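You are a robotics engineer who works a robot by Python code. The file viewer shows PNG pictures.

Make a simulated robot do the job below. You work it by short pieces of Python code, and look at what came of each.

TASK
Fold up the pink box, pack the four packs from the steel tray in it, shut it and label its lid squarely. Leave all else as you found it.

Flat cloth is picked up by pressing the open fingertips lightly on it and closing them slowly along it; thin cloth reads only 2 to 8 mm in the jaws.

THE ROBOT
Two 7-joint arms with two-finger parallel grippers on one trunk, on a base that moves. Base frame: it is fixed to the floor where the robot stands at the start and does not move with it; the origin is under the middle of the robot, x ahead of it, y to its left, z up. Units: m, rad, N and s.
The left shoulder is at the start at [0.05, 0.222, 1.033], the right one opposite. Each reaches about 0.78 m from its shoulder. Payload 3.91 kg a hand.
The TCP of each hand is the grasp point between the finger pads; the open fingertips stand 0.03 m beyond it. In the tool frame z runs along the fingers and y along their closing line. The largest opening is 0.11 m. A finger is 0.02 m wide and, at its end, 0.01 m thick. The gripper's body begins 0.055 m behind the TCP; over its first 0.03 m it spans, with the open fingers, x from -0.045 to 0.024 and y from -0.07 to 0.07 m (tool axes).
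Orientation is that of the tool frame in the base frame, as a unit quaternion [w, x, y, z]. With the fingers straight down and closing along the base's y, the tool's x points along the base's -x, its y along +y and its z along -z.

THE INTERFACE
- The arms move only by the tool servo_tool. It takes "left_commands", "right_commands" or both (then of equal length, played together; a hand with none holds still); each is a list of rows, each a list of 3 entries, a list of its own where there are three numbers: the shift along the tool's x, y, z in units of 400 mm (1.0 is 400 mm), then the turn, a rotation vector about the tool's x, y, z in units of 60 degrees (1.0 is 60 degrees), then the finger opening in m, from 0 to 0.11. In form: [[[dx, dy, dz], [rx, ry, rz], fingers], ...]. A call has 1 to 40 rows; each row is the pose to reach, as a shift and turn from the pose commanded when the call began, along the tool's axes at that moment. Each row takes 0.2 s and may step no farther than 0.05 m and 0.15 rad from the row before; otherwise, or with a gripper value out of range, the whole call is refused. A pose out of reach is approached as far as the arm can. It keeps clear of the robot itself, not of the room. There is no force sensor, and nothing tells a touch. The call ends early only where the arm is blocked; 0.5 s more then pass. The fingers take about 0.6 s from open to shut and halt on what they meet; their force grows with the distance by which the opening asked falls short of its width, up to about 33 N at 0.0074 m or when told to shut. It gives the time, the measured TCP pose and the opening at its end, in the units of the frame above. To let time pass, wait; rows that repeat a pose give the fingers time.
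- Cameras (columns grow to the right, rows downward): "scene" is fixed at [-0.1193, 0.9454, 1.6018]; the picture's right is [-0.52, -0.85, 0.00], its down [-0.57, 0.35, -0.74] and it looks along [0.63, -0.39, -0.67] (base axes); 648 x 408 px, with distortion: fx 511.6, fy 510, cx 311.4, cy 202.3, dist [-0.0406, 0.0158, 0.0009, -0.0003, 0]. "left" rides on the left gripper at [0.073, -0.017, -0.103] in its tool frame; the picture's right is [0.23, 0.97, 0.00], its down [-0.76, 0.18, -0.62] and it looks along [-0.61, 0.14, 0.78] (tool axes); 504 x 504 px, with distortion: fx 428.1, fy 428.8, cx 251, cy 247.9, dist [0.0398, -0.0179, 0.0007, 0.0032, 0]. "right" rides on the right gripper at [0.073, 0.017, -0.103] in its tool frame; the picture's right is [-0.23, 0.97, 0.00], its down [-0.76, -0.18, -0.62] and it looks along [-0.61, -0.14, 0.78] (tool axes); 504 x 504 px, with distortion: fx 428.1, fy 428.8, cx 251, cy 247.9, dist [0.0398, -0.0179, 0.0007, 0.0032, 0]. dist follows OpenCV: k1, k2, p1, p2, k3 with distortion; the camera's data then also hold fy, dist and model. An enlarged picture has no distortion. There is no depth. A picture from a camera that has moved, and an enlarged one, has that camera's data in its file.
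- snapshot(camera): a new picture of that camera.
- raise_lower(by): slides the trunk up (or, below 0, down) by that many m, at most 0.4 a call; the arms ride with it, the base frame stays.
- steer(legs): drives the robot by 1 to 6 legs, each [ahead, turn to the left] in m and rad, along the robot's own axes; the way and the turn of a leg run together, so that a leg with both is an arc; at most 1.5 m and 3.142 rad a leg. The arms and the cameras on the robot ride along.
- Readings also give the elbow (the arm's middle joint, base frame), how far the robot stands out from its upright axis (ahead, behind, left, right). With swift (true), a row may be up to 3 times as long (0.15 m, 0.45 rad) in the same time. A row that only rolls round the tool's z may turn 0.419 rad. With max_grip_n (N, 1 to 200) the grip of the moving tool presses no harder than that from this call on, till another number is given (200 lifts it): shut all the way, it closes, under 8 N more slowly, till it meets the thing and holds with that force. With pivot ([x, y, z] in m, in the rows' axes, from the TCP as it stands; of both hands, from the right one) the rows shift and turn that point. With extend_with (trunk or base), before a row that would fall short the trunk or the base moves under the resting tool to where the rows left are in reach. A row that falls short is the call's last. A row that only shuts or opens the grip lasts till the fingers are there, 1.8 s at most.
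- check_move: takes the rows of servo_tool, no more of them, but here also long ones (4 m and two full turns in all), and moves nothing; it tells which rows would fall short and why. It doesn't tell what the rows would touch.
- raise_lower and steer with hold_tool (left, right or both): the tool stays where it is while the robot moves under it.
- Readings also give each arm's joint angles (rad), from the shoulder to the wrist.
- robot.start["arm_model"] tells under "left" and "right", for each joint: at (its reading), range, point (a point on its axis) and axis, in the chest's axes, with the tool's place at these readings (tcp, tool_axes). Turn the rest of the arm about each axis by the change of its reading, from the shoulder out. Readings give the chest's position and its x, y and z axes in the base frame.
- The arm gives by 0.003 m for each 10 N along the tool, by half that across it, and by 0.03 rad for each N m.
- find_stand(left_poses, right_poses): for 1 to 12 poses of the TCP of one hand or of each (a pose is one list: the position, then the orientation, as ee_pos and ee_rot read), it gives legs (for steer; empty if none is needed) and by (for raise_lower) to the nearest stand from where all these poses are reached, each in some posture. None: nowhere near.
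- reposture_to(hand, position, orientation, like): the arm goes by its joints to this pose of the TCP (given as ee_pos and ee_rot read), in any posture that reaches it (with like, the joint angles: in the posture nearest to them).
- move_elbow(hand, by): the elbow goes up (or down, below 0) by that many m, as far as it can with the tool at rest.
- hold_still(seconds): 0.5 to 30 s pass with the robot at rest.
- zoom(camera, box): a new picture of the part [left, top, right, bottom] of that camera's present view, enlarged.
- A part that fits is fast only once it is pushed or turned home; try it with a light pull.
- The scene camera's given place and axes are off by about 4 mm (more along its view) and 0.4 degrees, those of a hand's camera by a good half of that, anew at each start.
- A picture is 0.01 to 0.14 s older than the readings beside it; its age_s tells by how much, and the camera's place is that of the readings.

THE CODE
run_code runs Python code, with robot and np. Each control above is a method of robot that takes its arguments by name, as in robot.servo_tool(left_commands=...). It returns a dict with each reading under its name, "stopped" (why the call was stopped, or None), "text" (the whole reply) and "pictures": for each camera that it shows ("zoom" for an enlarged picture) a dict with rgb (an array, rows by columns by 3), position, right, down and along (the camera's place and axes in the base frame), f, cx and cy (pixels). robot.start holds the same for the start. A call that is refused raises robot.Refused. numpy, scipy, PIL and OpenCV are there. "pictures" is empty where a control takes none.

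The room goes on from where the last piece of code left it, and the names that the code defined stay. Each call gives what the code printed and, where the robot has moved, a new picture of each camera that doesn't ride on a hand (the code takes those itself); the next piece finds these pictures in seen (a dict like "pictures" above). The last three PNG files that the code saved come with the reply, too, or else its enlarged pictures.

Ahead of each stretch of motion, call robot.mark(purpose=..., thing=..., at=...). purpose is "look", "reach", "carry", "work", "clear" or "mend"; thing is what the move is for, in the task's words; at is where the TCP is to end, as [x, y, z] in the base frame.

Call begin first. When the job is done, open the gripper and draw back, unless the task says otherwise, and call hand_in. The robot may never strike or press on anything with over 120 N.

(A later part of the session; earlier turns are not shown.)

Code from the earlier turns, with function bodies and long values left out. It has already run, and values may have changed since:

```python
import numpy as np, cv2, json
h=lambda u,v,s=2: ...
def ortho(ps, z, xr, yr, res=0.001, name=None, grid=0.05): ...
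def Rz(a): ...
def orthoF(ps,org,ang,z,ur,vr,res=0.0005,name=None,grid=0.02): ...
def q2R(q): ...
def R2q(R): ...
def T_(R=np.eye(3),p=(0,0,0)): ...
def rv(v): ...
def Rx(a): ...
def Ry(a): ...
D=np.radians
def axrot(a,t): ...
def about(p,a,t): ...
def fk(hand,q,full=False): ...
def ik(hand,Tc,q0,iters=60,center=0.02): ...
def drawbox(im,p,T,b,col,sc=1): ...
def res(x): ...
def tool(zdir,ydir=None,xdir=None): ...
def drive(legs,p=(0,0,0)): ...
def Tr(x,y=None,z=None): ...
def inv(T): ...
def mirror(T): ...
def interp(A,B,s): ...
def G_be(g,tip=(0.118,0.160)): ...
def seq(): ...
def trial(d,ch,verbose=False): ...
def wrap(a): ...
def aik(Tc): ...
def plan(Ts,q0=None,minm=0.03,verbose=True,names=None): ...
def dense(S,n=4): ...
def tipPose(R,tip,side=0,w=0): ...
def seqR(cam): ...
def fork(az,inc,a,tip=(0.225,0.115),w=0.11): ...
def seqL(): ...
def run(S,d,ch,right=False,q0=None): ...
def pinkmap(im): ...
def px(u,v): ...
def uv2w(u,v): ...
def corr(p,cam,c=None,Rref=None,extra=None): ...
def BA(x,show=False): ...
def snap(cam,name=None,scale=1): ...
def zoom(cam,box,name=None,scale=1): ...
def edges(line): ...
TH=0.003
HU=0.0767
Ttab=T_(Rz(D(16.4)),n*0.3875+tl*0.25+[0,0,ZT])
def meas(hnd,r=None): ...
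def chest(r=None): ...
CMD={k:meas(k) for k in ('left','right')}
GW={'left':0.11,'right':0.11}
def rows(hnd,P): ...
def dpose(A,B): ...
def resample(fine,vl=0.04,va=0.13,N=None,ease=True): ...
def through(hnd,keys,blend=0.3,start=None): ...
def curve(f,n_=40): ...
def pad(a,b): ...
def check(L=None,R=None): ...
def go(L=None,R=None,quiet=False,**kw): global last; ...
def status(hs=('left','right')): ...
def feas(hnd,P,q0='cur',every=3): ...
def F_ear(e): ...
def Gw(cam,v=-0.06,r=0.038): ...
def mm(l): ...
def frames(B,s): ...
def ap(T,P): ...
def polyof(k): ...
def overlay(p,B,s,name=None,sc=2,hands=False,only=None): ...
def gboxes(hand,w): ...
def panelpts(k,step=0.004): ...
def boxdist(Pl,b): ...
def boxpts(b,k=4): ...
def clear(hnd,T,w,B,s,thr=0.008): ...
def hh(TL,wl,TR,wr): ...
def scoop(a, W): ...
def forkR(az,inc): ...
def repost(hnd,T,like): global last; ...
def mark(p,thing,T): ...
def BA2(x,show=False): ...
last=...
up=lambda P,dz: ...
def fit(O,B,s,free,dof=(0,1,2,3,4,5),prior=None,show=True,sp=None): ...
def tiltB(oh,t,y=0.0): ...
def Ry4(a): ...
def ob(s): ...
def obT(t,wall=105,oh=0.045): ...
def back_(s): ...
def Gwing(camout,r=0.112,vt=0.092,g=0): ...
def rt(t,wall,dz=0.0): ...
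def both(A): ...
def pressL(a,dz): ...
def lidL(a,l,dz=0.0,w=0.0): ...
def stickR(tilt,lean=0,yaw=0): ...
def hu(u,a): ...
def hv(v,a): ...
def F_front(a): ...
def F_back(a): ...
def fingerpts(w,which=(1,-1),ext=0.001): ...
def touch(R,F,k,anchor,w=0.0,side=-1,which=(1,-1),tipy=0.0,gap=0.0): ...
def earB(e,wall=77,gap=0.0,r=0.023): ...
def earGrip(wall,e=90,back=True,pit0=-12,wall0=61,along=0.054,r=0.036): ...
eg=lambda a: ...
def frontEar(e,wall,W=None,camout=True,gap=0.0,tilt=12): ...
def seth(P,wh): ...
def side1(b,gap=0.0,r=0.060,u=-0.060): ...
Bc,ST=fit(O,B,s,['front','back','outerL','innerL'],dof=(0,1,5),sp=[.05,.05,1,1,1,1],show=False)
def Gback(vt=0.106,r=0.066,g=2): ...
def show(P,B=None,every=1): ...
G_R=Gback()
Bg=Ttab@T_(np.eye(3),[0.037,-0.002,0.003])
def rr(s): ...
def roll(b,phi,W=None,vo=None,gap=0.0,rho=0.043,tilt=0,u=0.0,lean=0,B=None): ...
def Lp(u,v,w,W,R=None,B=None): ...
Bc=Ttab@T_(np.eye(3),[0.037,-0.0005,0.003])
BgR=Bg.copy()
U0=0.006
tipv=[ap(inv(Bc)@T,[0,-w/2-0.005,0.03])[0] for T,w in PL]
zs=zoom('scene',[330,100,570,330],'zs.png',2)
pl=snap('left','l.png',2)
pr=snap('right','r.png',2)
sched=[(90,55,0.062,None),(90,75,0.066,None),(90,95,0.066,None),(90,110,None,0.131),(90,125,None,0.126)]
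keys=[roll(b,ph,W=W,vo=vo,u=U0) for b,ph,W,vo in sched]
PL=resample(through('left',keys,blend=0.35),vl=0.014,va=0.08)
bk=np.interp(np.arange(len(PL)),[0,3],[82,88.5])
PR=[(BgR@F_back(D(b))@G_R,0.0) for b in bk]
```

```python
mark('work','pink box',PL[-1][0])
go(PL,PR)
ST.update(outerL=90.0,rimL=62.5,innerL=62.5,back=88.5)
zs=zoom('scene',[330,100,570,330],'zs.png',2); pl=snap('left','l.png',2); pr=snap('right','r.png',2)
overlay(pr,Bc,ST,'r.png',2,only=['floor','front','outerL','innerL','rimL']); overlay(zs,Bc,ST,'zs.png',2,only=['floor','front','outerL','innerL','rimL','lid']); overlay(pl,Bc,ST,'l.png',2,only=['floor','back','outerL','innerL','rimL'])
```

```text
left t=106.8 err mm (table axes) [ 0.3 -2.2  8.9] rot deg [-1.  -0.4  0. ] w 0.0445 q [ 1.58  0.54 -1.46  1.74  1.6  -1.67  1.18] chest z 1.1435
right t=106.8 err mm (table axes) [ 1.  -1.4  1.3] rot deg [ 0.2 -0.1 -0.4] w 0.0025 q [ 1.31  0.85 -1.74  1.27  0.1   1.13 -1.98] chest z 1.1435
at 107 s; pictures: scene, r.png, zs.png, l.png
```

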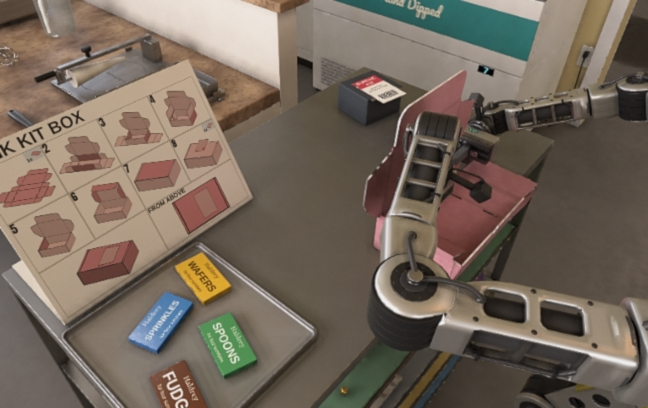

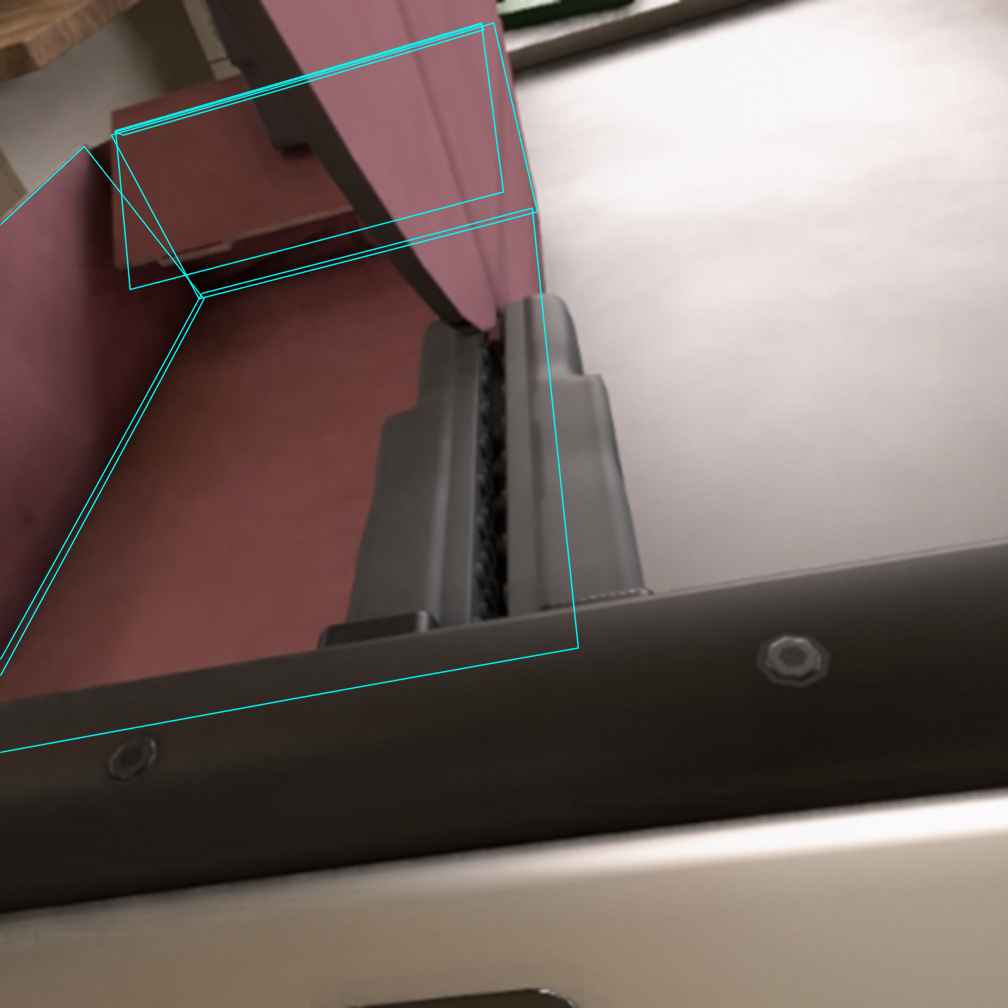

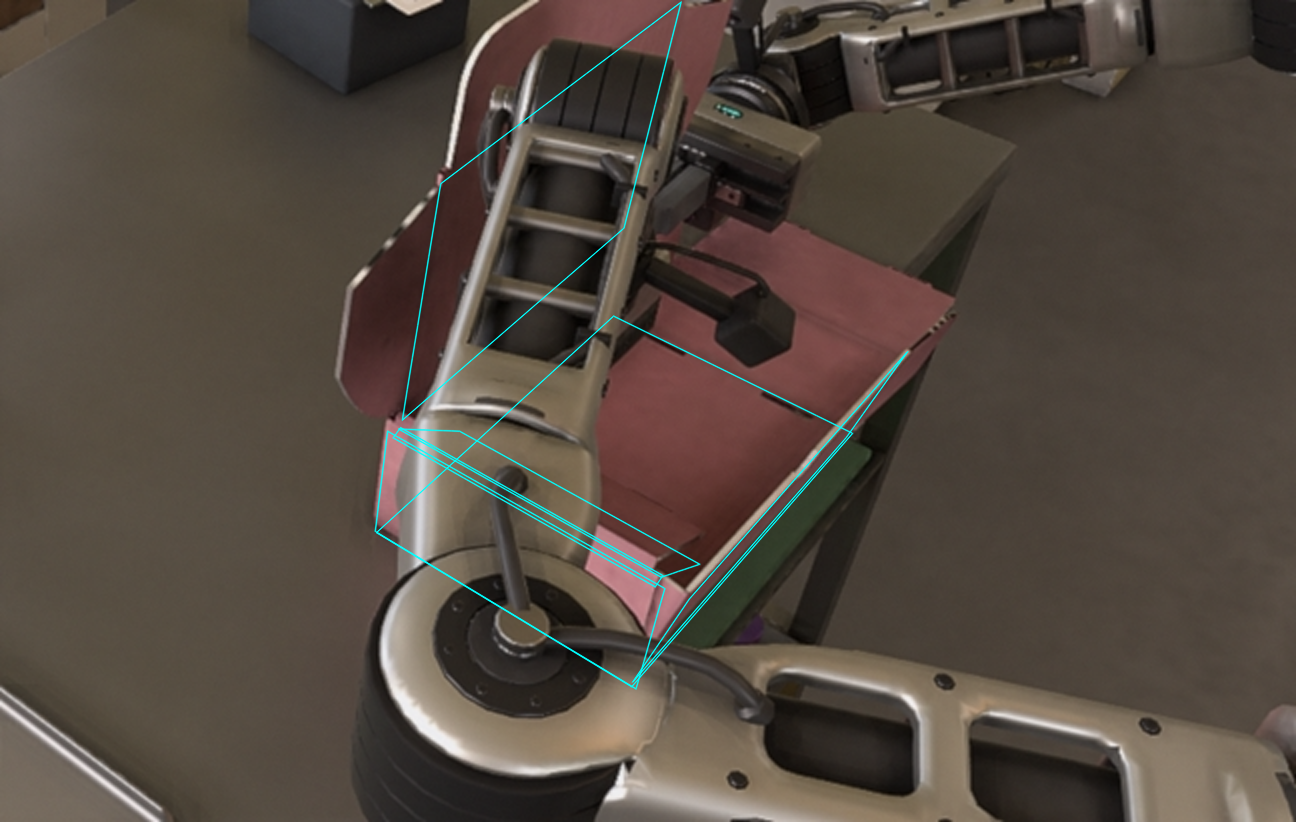

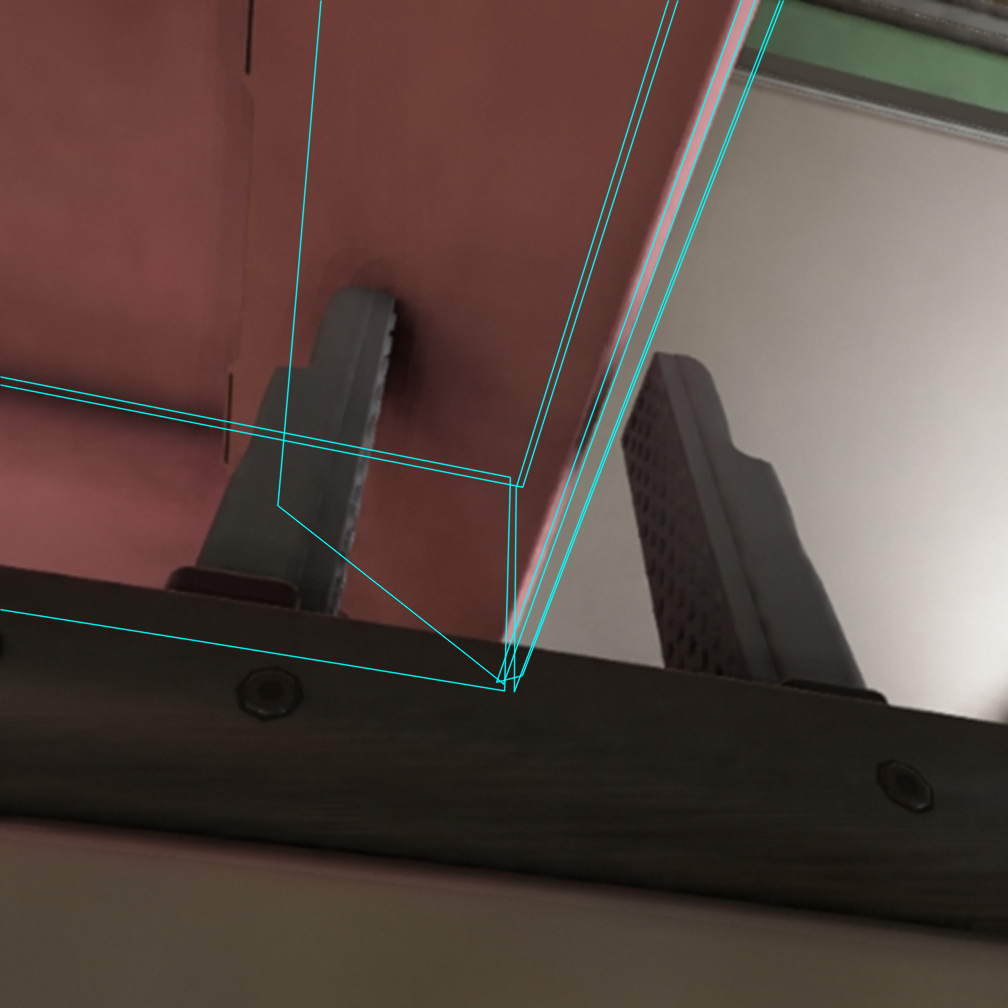

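```python
zr=zoom('right',[20,30,180,190],'zr.png',2)
zs=zoom('scene',[400,220,500,300],'zs.png',2)
zl=zoom('left',[200,0,450,250],'zl.png',2)
```

```text
at 107 s; pictures: zr.png, zs.png, zl.png
```

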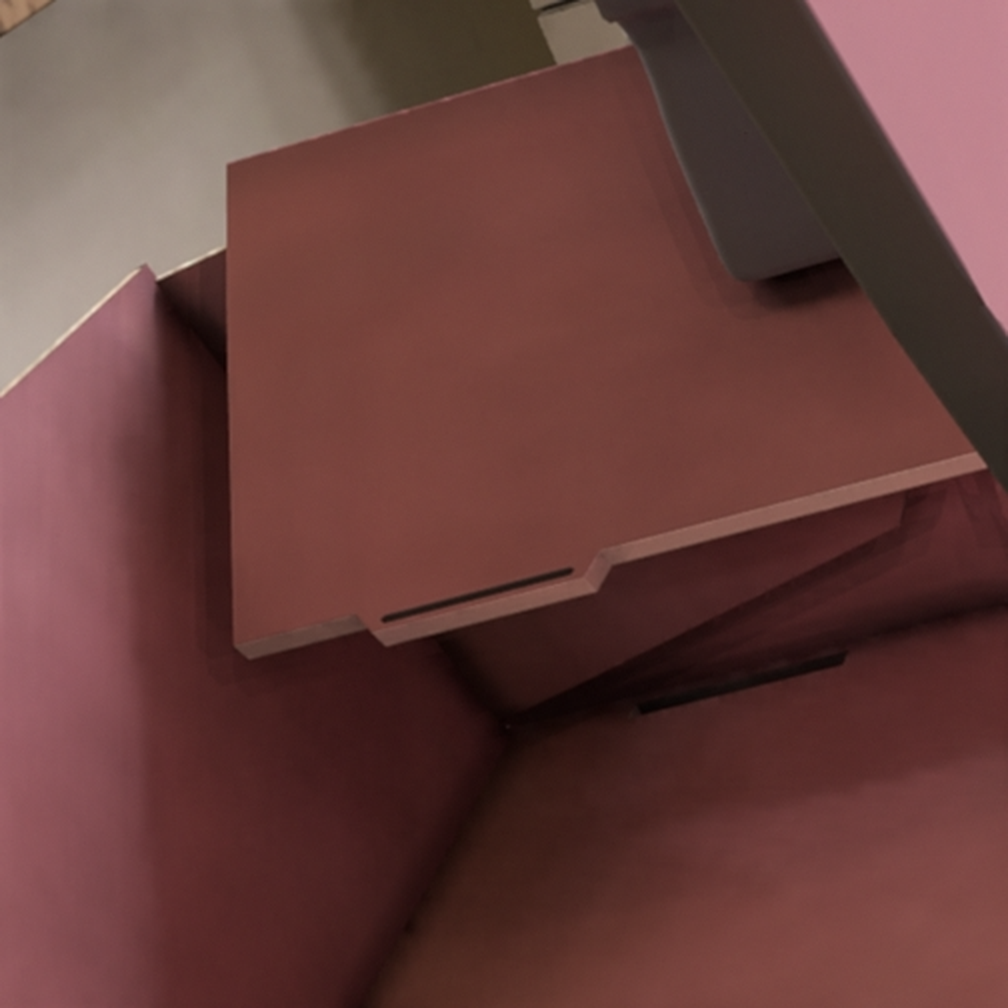

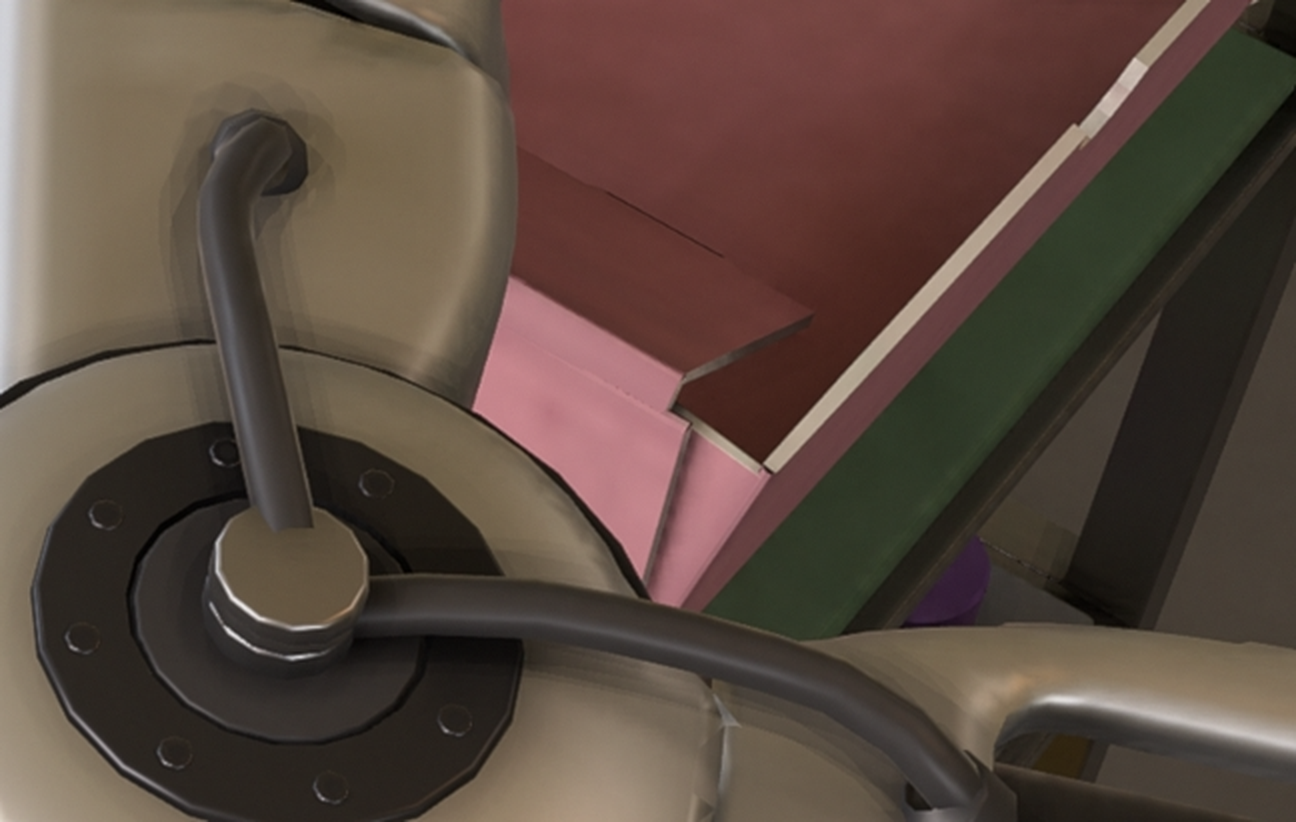

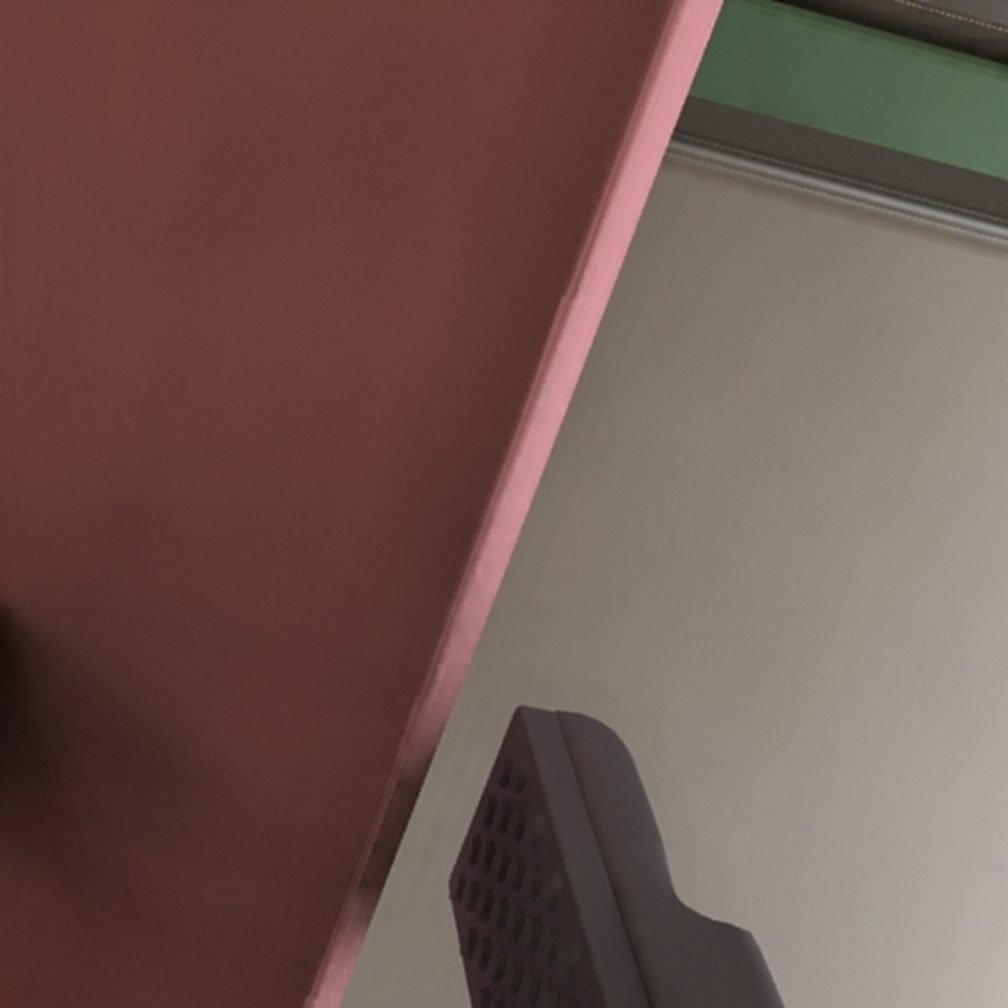

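```python
Or=[(zr,2,'innerL',(-74.3,199.5,-3),(228,163)),(zr,2,'innerL',(-71.5,270,-3),(236,645)),(zr,2,'innerL',(-71.5,270,0),(248,659)),(zr,2,'innerL',[(-60,270,-3),(60,270,-3)],(970,453)),
(zr,2,'innerL',[(-60,199.5,-3),(60,199.5,-3)],(630,46)),(zr,2,'front',(-150.2,116,0),(147,265)),(zr,2,'floor',(-56,110),(642,716)),(zr,2,'floor',(-25,110),(845,664)),(zr,2,'floor',(-76.7,118),(508,728)),
(zr,2,'efL',(-84,188.3,0),(905,505))]
Os=[(zs,2,'innerL',(-71.5,270,-3),(813,313)),(zs,2,'innerL',(-74.3,199.5,-3),(683,375)),(zs,2,'rimL',(-74.3,193,-3),(668,412)),(zs,2,'outerL',(-78.5,193,-3),(688,421)),(zs,2,'front',(-150.2,116,0),(763,465))]
Ol=[(zl,2,'innerL',[(-60,199.5,-3),(60,199.5,-3)],(678,5)),(zl,2,'innerL',[(-60,199.5,-3),(60,199.5,-3)],(318,995)),(zl,2,'outerL',[(-60,193,-3),(60,193,-3)],(722,5)),(zl,2,'outerL',[(-60,193,-3),(60,193,-3)],(343,995))]
B1,S1=fit(Or+Os+Ol,Bc,dict(ST,rimL=25,innerL=100),['front','outerL','rimL','innerL'],dof=(0,1,2,3,4,5))
B2,S2=fit(Or,Bc,dict(ST,rimL=25,innerL=100),['front','outerL','rimL','innerL'],dof=(0,1,2))
B3,S3=fit(Os,Bc,dict(ST,rimL=25,innerL=100),['front','rimL','innerL'],dof=(0,1,2))
```

```text
innerL [-74.3 199.5  -3. ] 0.3
  innerL [-71.5 270.   -3. ] 0.3
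  innerL [-71.5 270.    0. ] 0.5
  innerL [-60. 270.  -3.  60. 270.  -3.] 0.6
  innerL [-60.  199.5  -3.   60.  199.5  -3. ] 0.2
  front [-150.2  116.     0. ] 0.8
  floor [-56. 110.] 1.0
  floor [-25. 110.] 1.0
  floor [-76.7 118. ] 0.8
  efL [-84.  188.3   0. ] 3.2
  innerL [-71.5 270.   -3. ] 0.8
  innerL [-74.3 199.5  -3. ] 1.0
  rimL [-74.3 193.   -3. ] 0.5
  outerL [-78.5 193.   -3. ] 1.4
  front [-150.2  116.     0. ] 0.7
  innerL [-60.  199.5  -3.   60.  199.5  -3. ] 0.2
  innerL [-60.  199.5  -3.   60.  199.5  -3. ] 0.2
  outerL [-60. 193.  -3.  60. 193.  -3.] 0.4
  outerL [-60. 193.  -3.  60. 193.  -3.] 0.0
box in table frame mm [39.6 -3.3  2.5] rot deg [ 0.6  0.7 -0.3] {'front': np.float64(78.0), 'outerL': np.float64(92.3), 'rimL': np.float64(10.6), 'innerL': np.float64(107.2)}
  innerL [-74.3 199.5  -3. ] 0.9
  innerL [-71.5 270.   -3. ] 0.1
  innerL [-71.5 270.    0. ] 0.5
  innerL [-60. 270.  -3.  60. 270.  -3.] 0.4
  innerL [-60.  199.5  -3.   60.  199.5  -3. ] 0.1
  front [-150.2  116.     0. ] 0.7
  floor [-56. 110.] 1.5
  floor [-25. 110.] 0.8
  floor [-76.7 118. ] 0.4
  efL [-84.  188.3   0. ] 2.5
box in table frame mm [38.8 -1.1  3.7] rot deg [0. 0. 0.] {'front': np.float64(79.0), 'outerL': np.float64(91.5), 'rimL': np.float64(17.6), 'innerL': np.float64(101.7)}
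  innerL [-71.5 270.   -3. ] 0.5
  innerL [-74.3 199.5  -3. ] 0.5
  rimL [-74.3 193.   -3. ] 0.8
  outerL [-78.5 193.   -3. ] 1.5
  front [-150.2  116.     0. ] 2.3
box in table frame mm [41.  -4.   6.8] rot deg [0. 0. 0.] {'front': np.float64(77.8), 'rimL': np.float64(12.4), 'innerL': np.float64(108.4)}
at 107 s; pictures: none, as the robot has not moved
```

```python
Bc=Ttab@T_(np.eye(3),[0.0388,-0.002,0.003]); ST.update(front=78.5,outerL=92.0,rimL=13.0,innerL=105.0)
z2=zoom('right',[140,70,240,170],'zr.png',2)
im=z2['rgb'].astype(float); im=np.clip((im/255)**0.6*300,0,255).astype(np.uint8); z2b=dict(z2,rgb=im)
overlay(z2b,Bc,ST,'zr2.png',2,only=['ebL','efL','floor','innerL'])
z3=zoom('scene',[380,190,440,260],'zs.png',2)
```

```text
at 107 s; pictures: zr.png, zr2.png, zs.png
```

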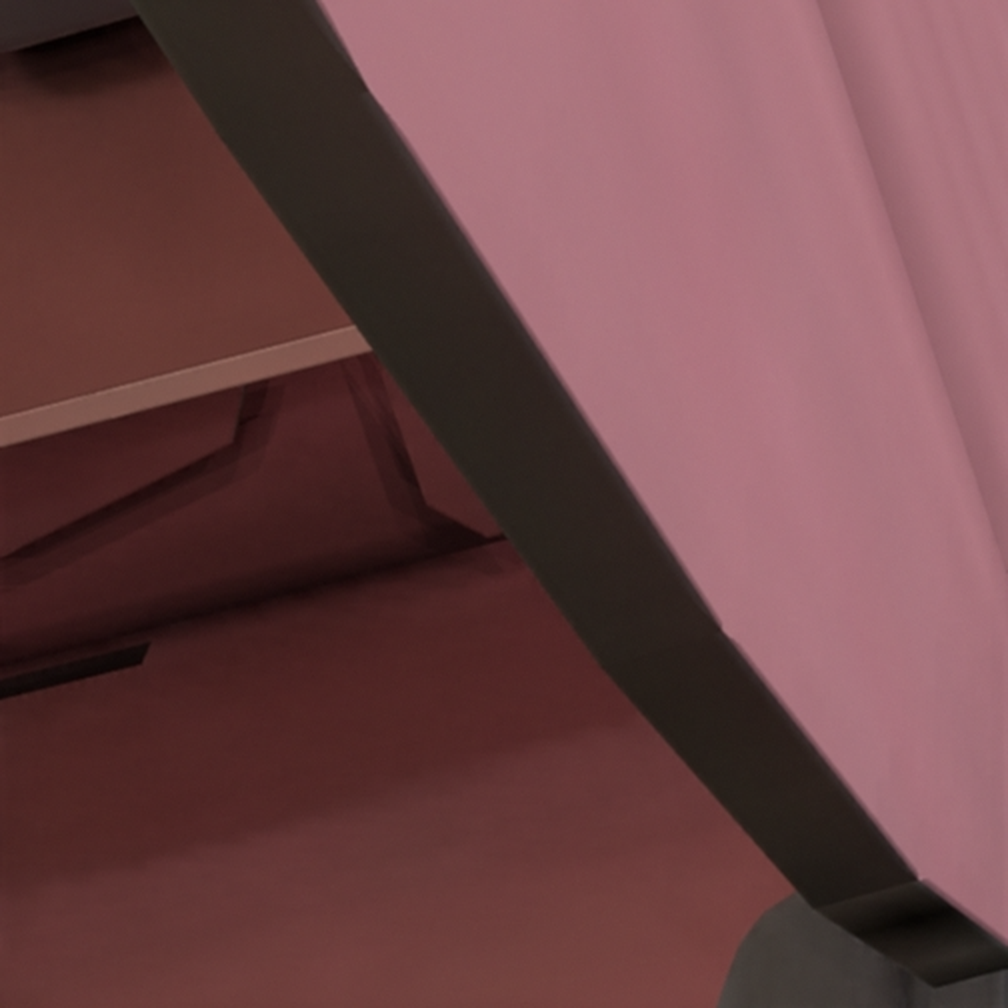

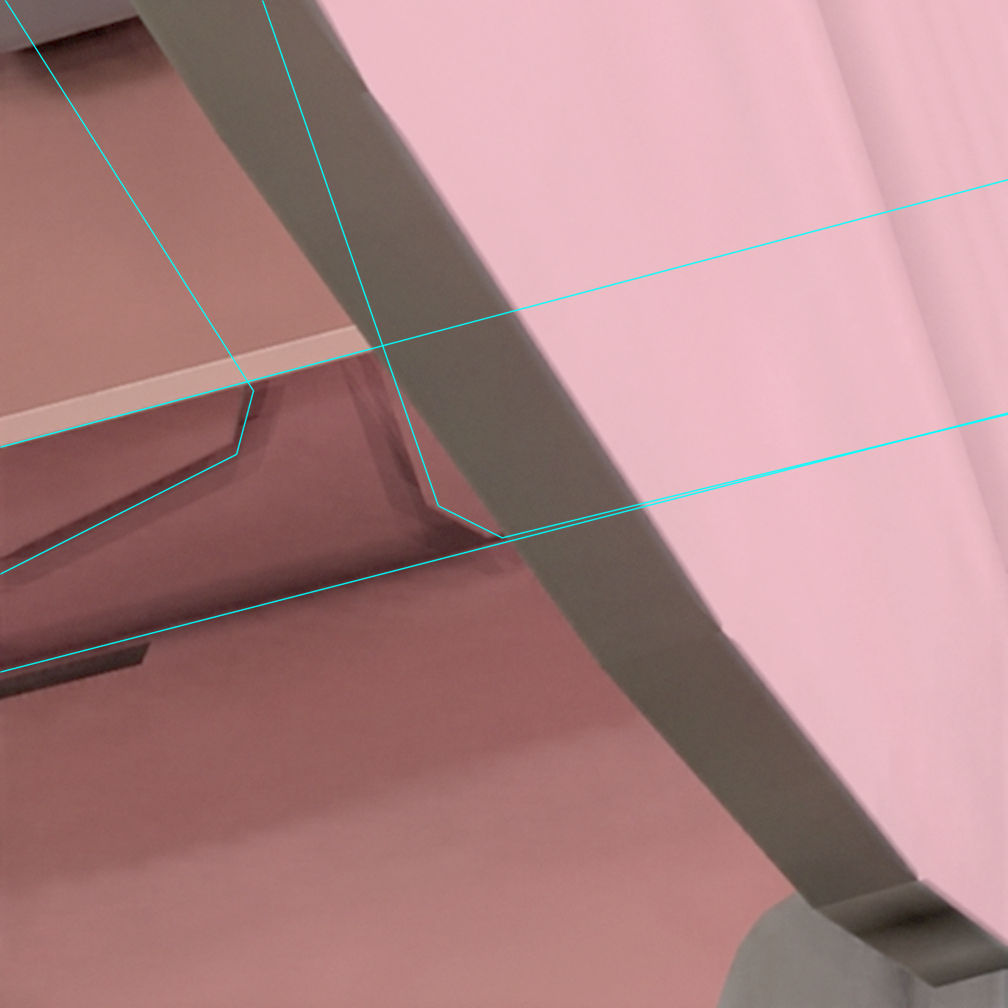

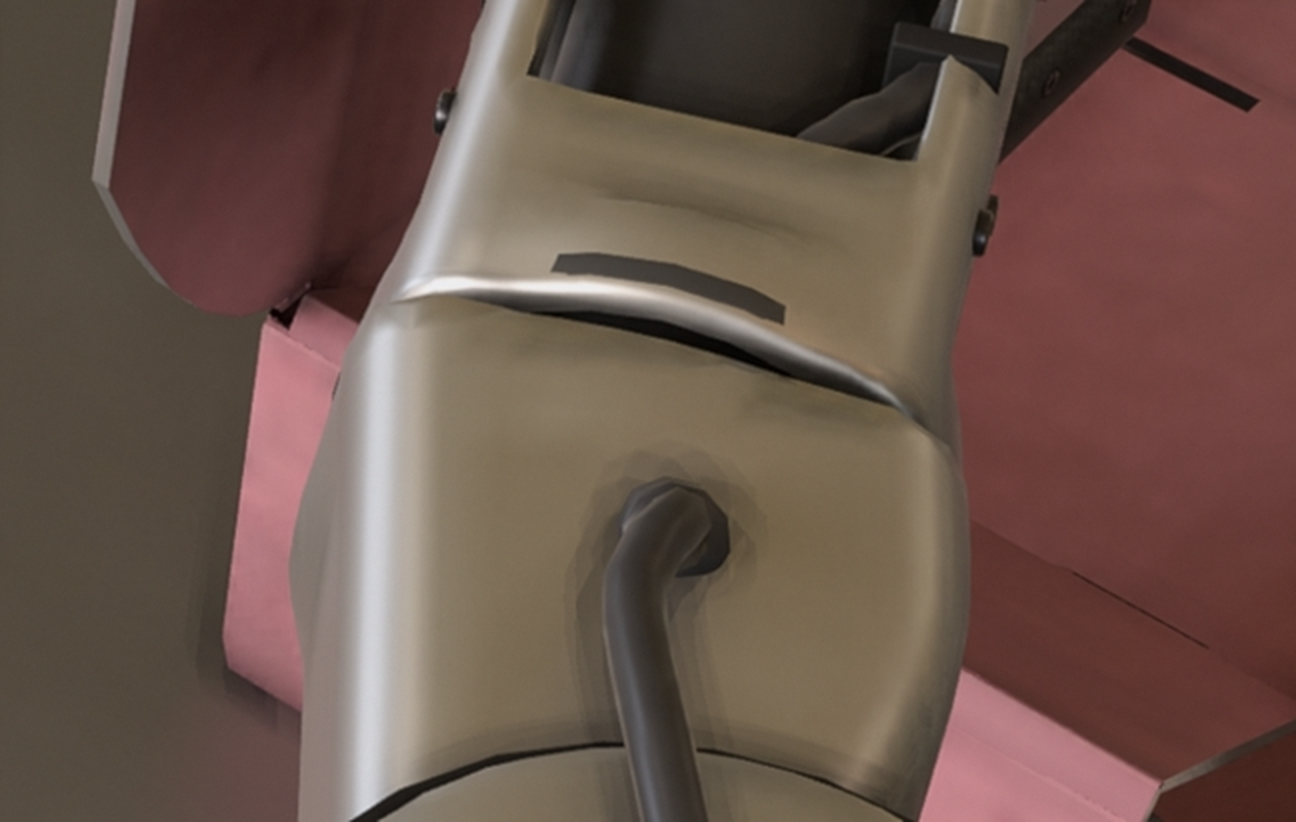

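```python
def Gfront(v=-0.055,r=0.028):
    return tipPose(tool([1,0,0],xdir=[0,1,0]),[-HU-r,v,-TH/2])
Ff=Bc@F_front(D(78.5))
cur=CMD['right']
k1=(cur,0.024)
def offs(T,d,B=None):
    B=Bc if B is None else B
    return Tr(B[:3,:3]@np.array(d,float))@T
top=Ff@Gfront(r=0.095)
k2=(offs(cur,[0,-0.062,0.022]),0.028)
mid=interp(k2[0],top,0.5); mid=T_(mid[:3,:3],mid[:3,3]); mid=offs(mid,[0,-0.03,0.012])
k3=(offs(interp(k2[0],top,0.12),[0,-0.015,0.008]),0.03)
keys=[k2,k3,(mid,0.034),(top,0.036),(Ff@Gfront(),0.03)]
PR=resample(through('right',keys,start=k1),vl=0.035,va=0.12)
show(PR)
for T,w in PR: print(clear('right',T,w,Bc,ST,0.008),'%.0f'%(hh(meas('left'),0.045,T,w)*1000))
check(R=[k1]+PR)
```

```text
0 [  77. -122.   70.] z [-0.    1.   -0.03] x [0.03 0.03 1.  ] w 0.025
1 [  77. -153.   81.] z [-0.    1.   -0.04] x [0.03 0.04 1.  ] w 0.027
2 [  67. -167.   90.] z [ 0.01  0.99 -0.12] x [0.02 0.12 0.99] w 0.029
3 [  54. -165.   92.] z [ 0.02  0.97 -0.23] x [0.01 0.23 0.97] w 0.030
4 [  42. -159.   93.] z [ 0.03  0.94 -0.34] x [-0.    0.34  0.94] w 0.031
5 [  29. -153.   93.] z [ 0.05  0.9  -0.44] x [-0.01  0.44  0.9 ] w 0.032
6 [  17. -147.   93.] z [ 0.06  0.84 -0.54] x [-0.02  0.54  0.84] w 0.032
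7 [   4. -141.   94.] z [ 0.08  0.78 -0.63] x [-0.02  0.63  0.78] w 0.033
8 [  -9. -133.   94.] z [ 0.09  0.7  -0.71] x [-0.03  0.71  0.7 ] w 0.034
9 [ -21. -123.   93.] z [ 0.11  0.62 -0.78] x [-0.03  0.79  0.62] w 0.034
10 [ -34. -112.   92.] z [ 0.13  0.52 -0.84] x [-0.03  0.85  0.53] w 0.035
11 [ -46. -101.   91.] z [ 0.14  0.43 -0.89] x [-0.03  0.9   0.43] w 0.035
12 [-59. -89.  91.] z [ 0.16  0.32 -0.93] x [-0.02  0.95  0.32] w 0.035
13 [-71. -77.  91.] z [ 0.17  0.21 -0.96] x [-0.02  0.98  0.22] w 0.035
14 [-83. -66.  89.] z [ 0.19  0.1  -0.98] x [-0.01  0.99  0.1 ] w 0.036
15 [-92. -55.  74.] z [ 0.2   0.   -0.98] x [-0.  1.  0.] w 0.034
16 [-86. -55.  42.] z [ 0.2   0.   -0.98] x [-0.  1. -0.] w 0.031
17 [-82. -55.  26.] z [ 0.2   0.   -0.98] x [-0.  1. -0.] w 0.030
[] 179
[] 204
[] 214
[] 209
[] 202
[] 195
[] 189
[] 182
[] 174
[] 165
[] 150
[] 122
[] 96
[] 70
[] 48
[] 23
[] 22
[] 22
every row is in reach
at 107 s; pictures: scene
```

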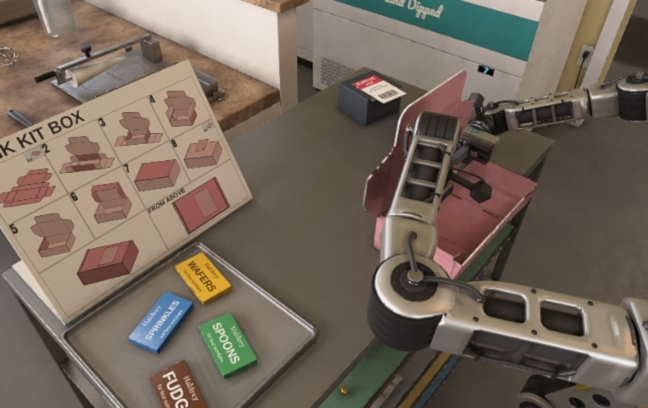

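```python
mark('clear','pink box',CMD['right'])
go(R=[(CMD['right'],0.024)])
status(['left'])
zs=zoom('scene',[330,50,570,310],'zs.png',2); pr=snap('right','r.png',2)
overlay(pr,Bc,ST,'r.png',2,only=['floor','front','back','lid','wingR','ebR','ebL']); overlay(zs,Bc,ST,'zs.png',2,only=['floor','front','back','lid','tuck','wingL'])
```

```text
right t=108.0 err mm (table axes) [ 0.7 -0.2  0.1] rot deg [ 0.3 -0.1  0.3] w 0.0238 q [ 1.31  0.85 -1.74  1.26  0.1   1.14 -1.98] chest z 1.1434
left t=108.0 err mm (table axes) [ 0.5 -1.2  5.9] rot deg [-0.7 -0.4  0. ] w 0.0445 q [ 1.58  0.54 -1.46  1.74  1.6  -1.66  1.18] chest z 1.1434
at 108 s; pictures: scene, r.png, zs.png
```

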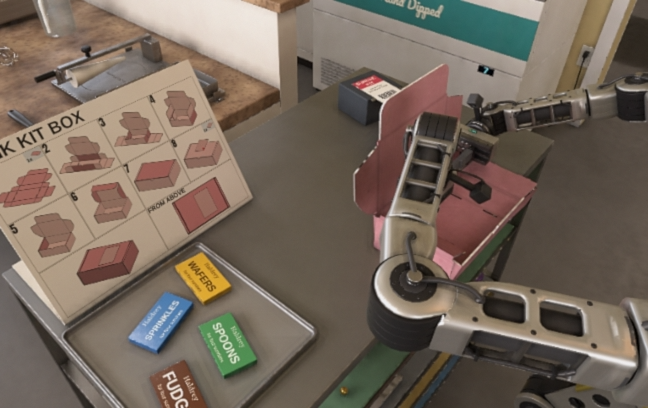

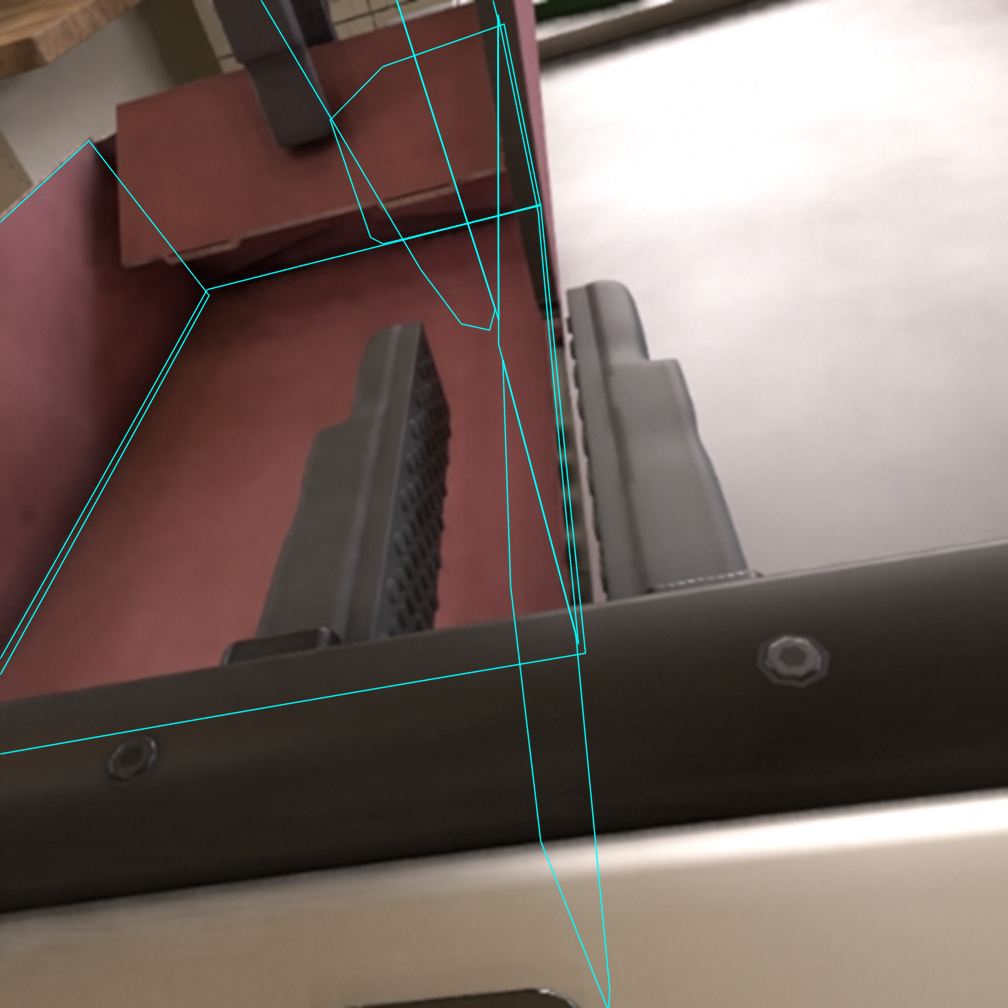

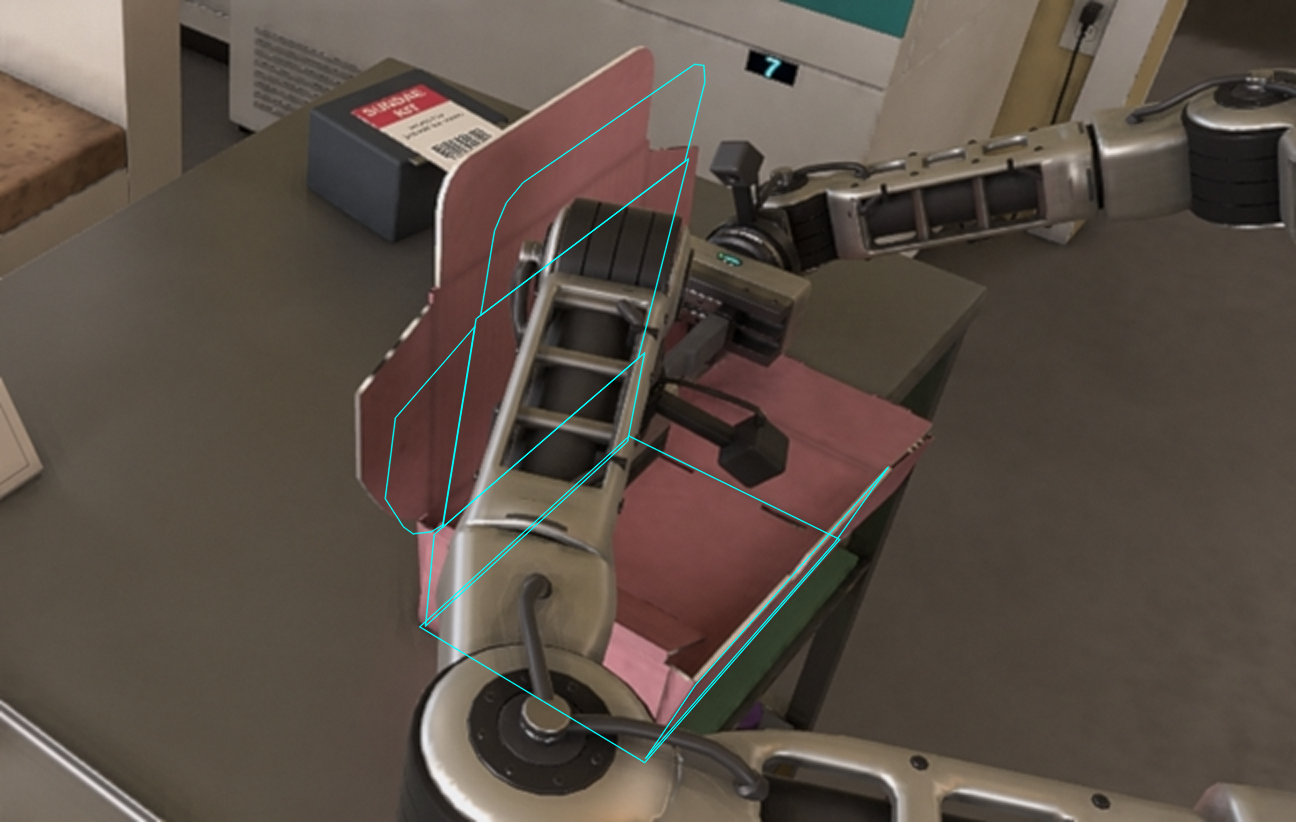

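```python
zr=zoom('right',[30,0,270,240],'zr.png',2)
zs=zoom('scene',[400,220,500,300],'zs.png',2)
overlay(zs,Bc,ST,'zs2.png',2,only=['front','innerL','rimL','outerL'])
```

```text
at 108 s; pictures: zr.png, zs.png, zs2.png
```

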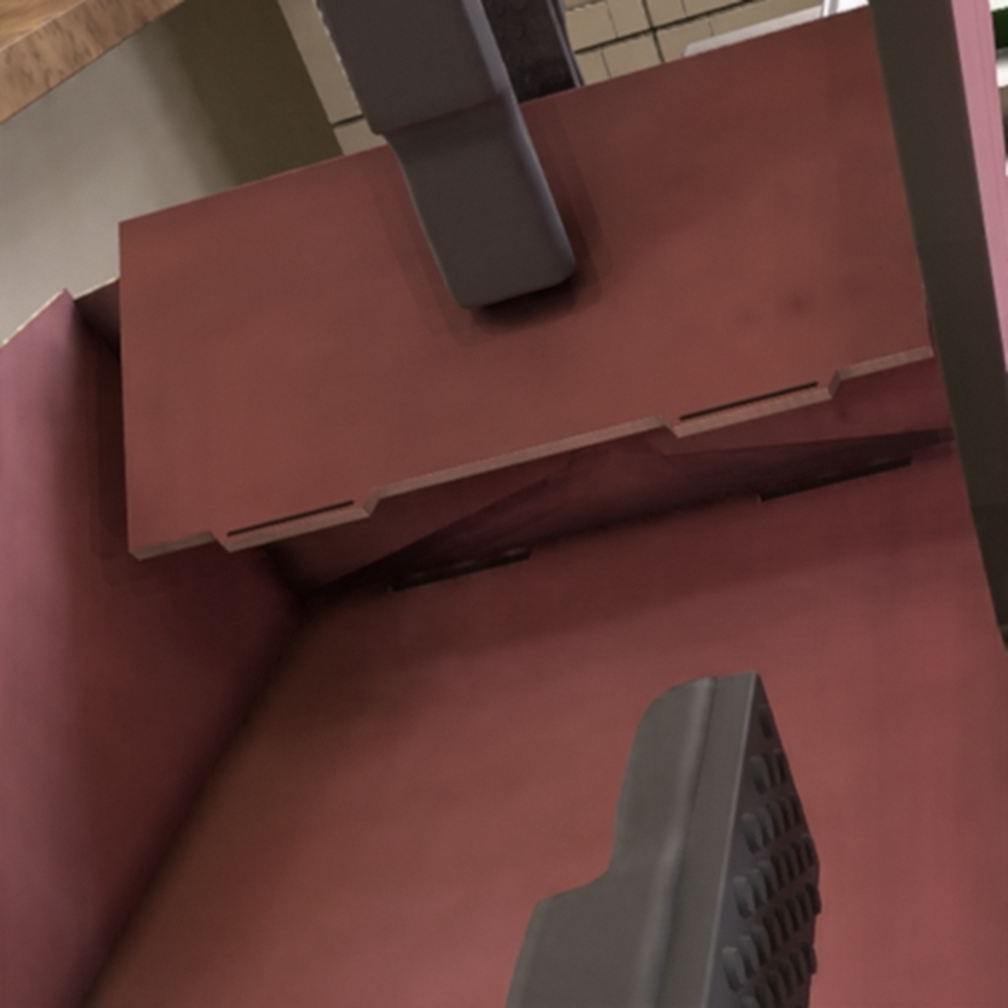

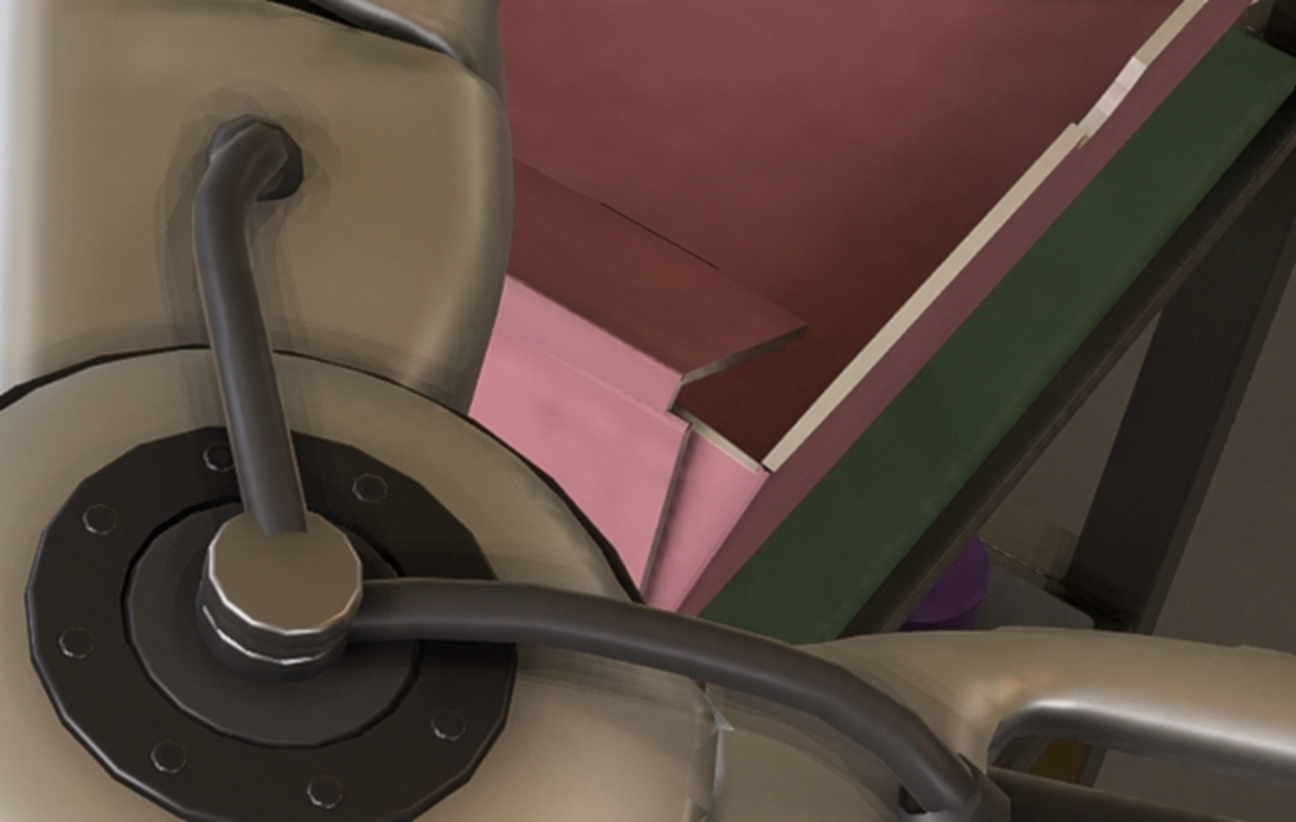

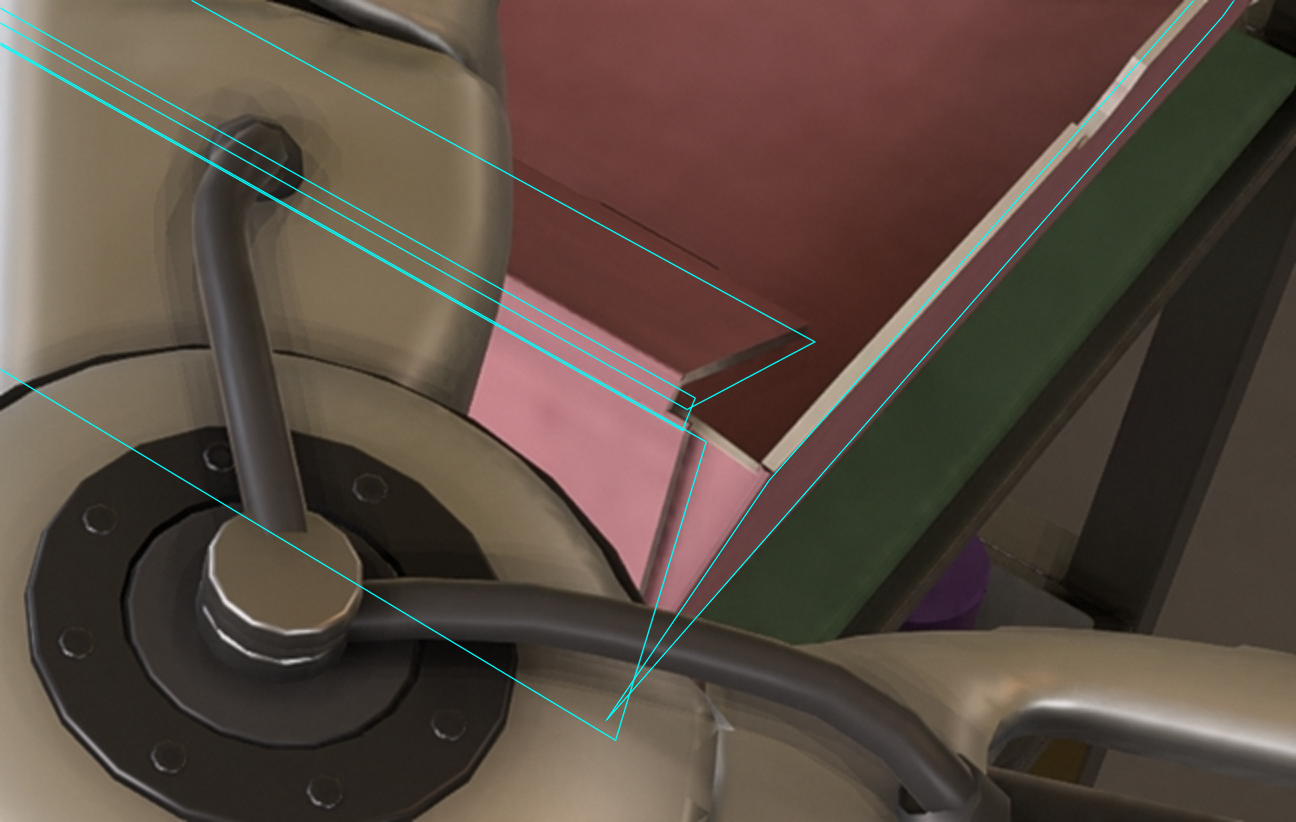

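```python
pl=snap('left','l.png',2)
zl=zoom('left',[200,0,450,250],'zl.png',2)
M=inv(Bc)@meas('left'); w=last['left_grip_width']
print('inner pad tip',(ap(M,[0,-w/2,0.03])[0]*1000).round(1),'outer pad tip',(ap(M,[0,w/2,0.03])[0]*1000).round(1))
M=inv(Bc)@CMD['left']; w=GW['left']
print('cmd inner pad tip',(ap(M,[0,-w/2,0.03])[0]*1000).round(1),'outer pad tip',(ap(M,[0,w/2,0.03])[0]*1000).round(1))
ST.update(back=80.0,innerL=108.0,rimL=13.0,outerL=91.5)
overlay(zl,Bc,ST,'zl2.png',2,only=['outerL','rimL'],hands=True)
```

```text
inner pad tip [ 4.9 81.2 60.3] outer pad tip [  4.8 125.7  59.7]
cmd inner pad tip [ 4.2 82.5 54.1] outer pad tip [  4.2 127.5  54.1]
at 108 s; pictures: l.png, zl.png, zl2.png
```

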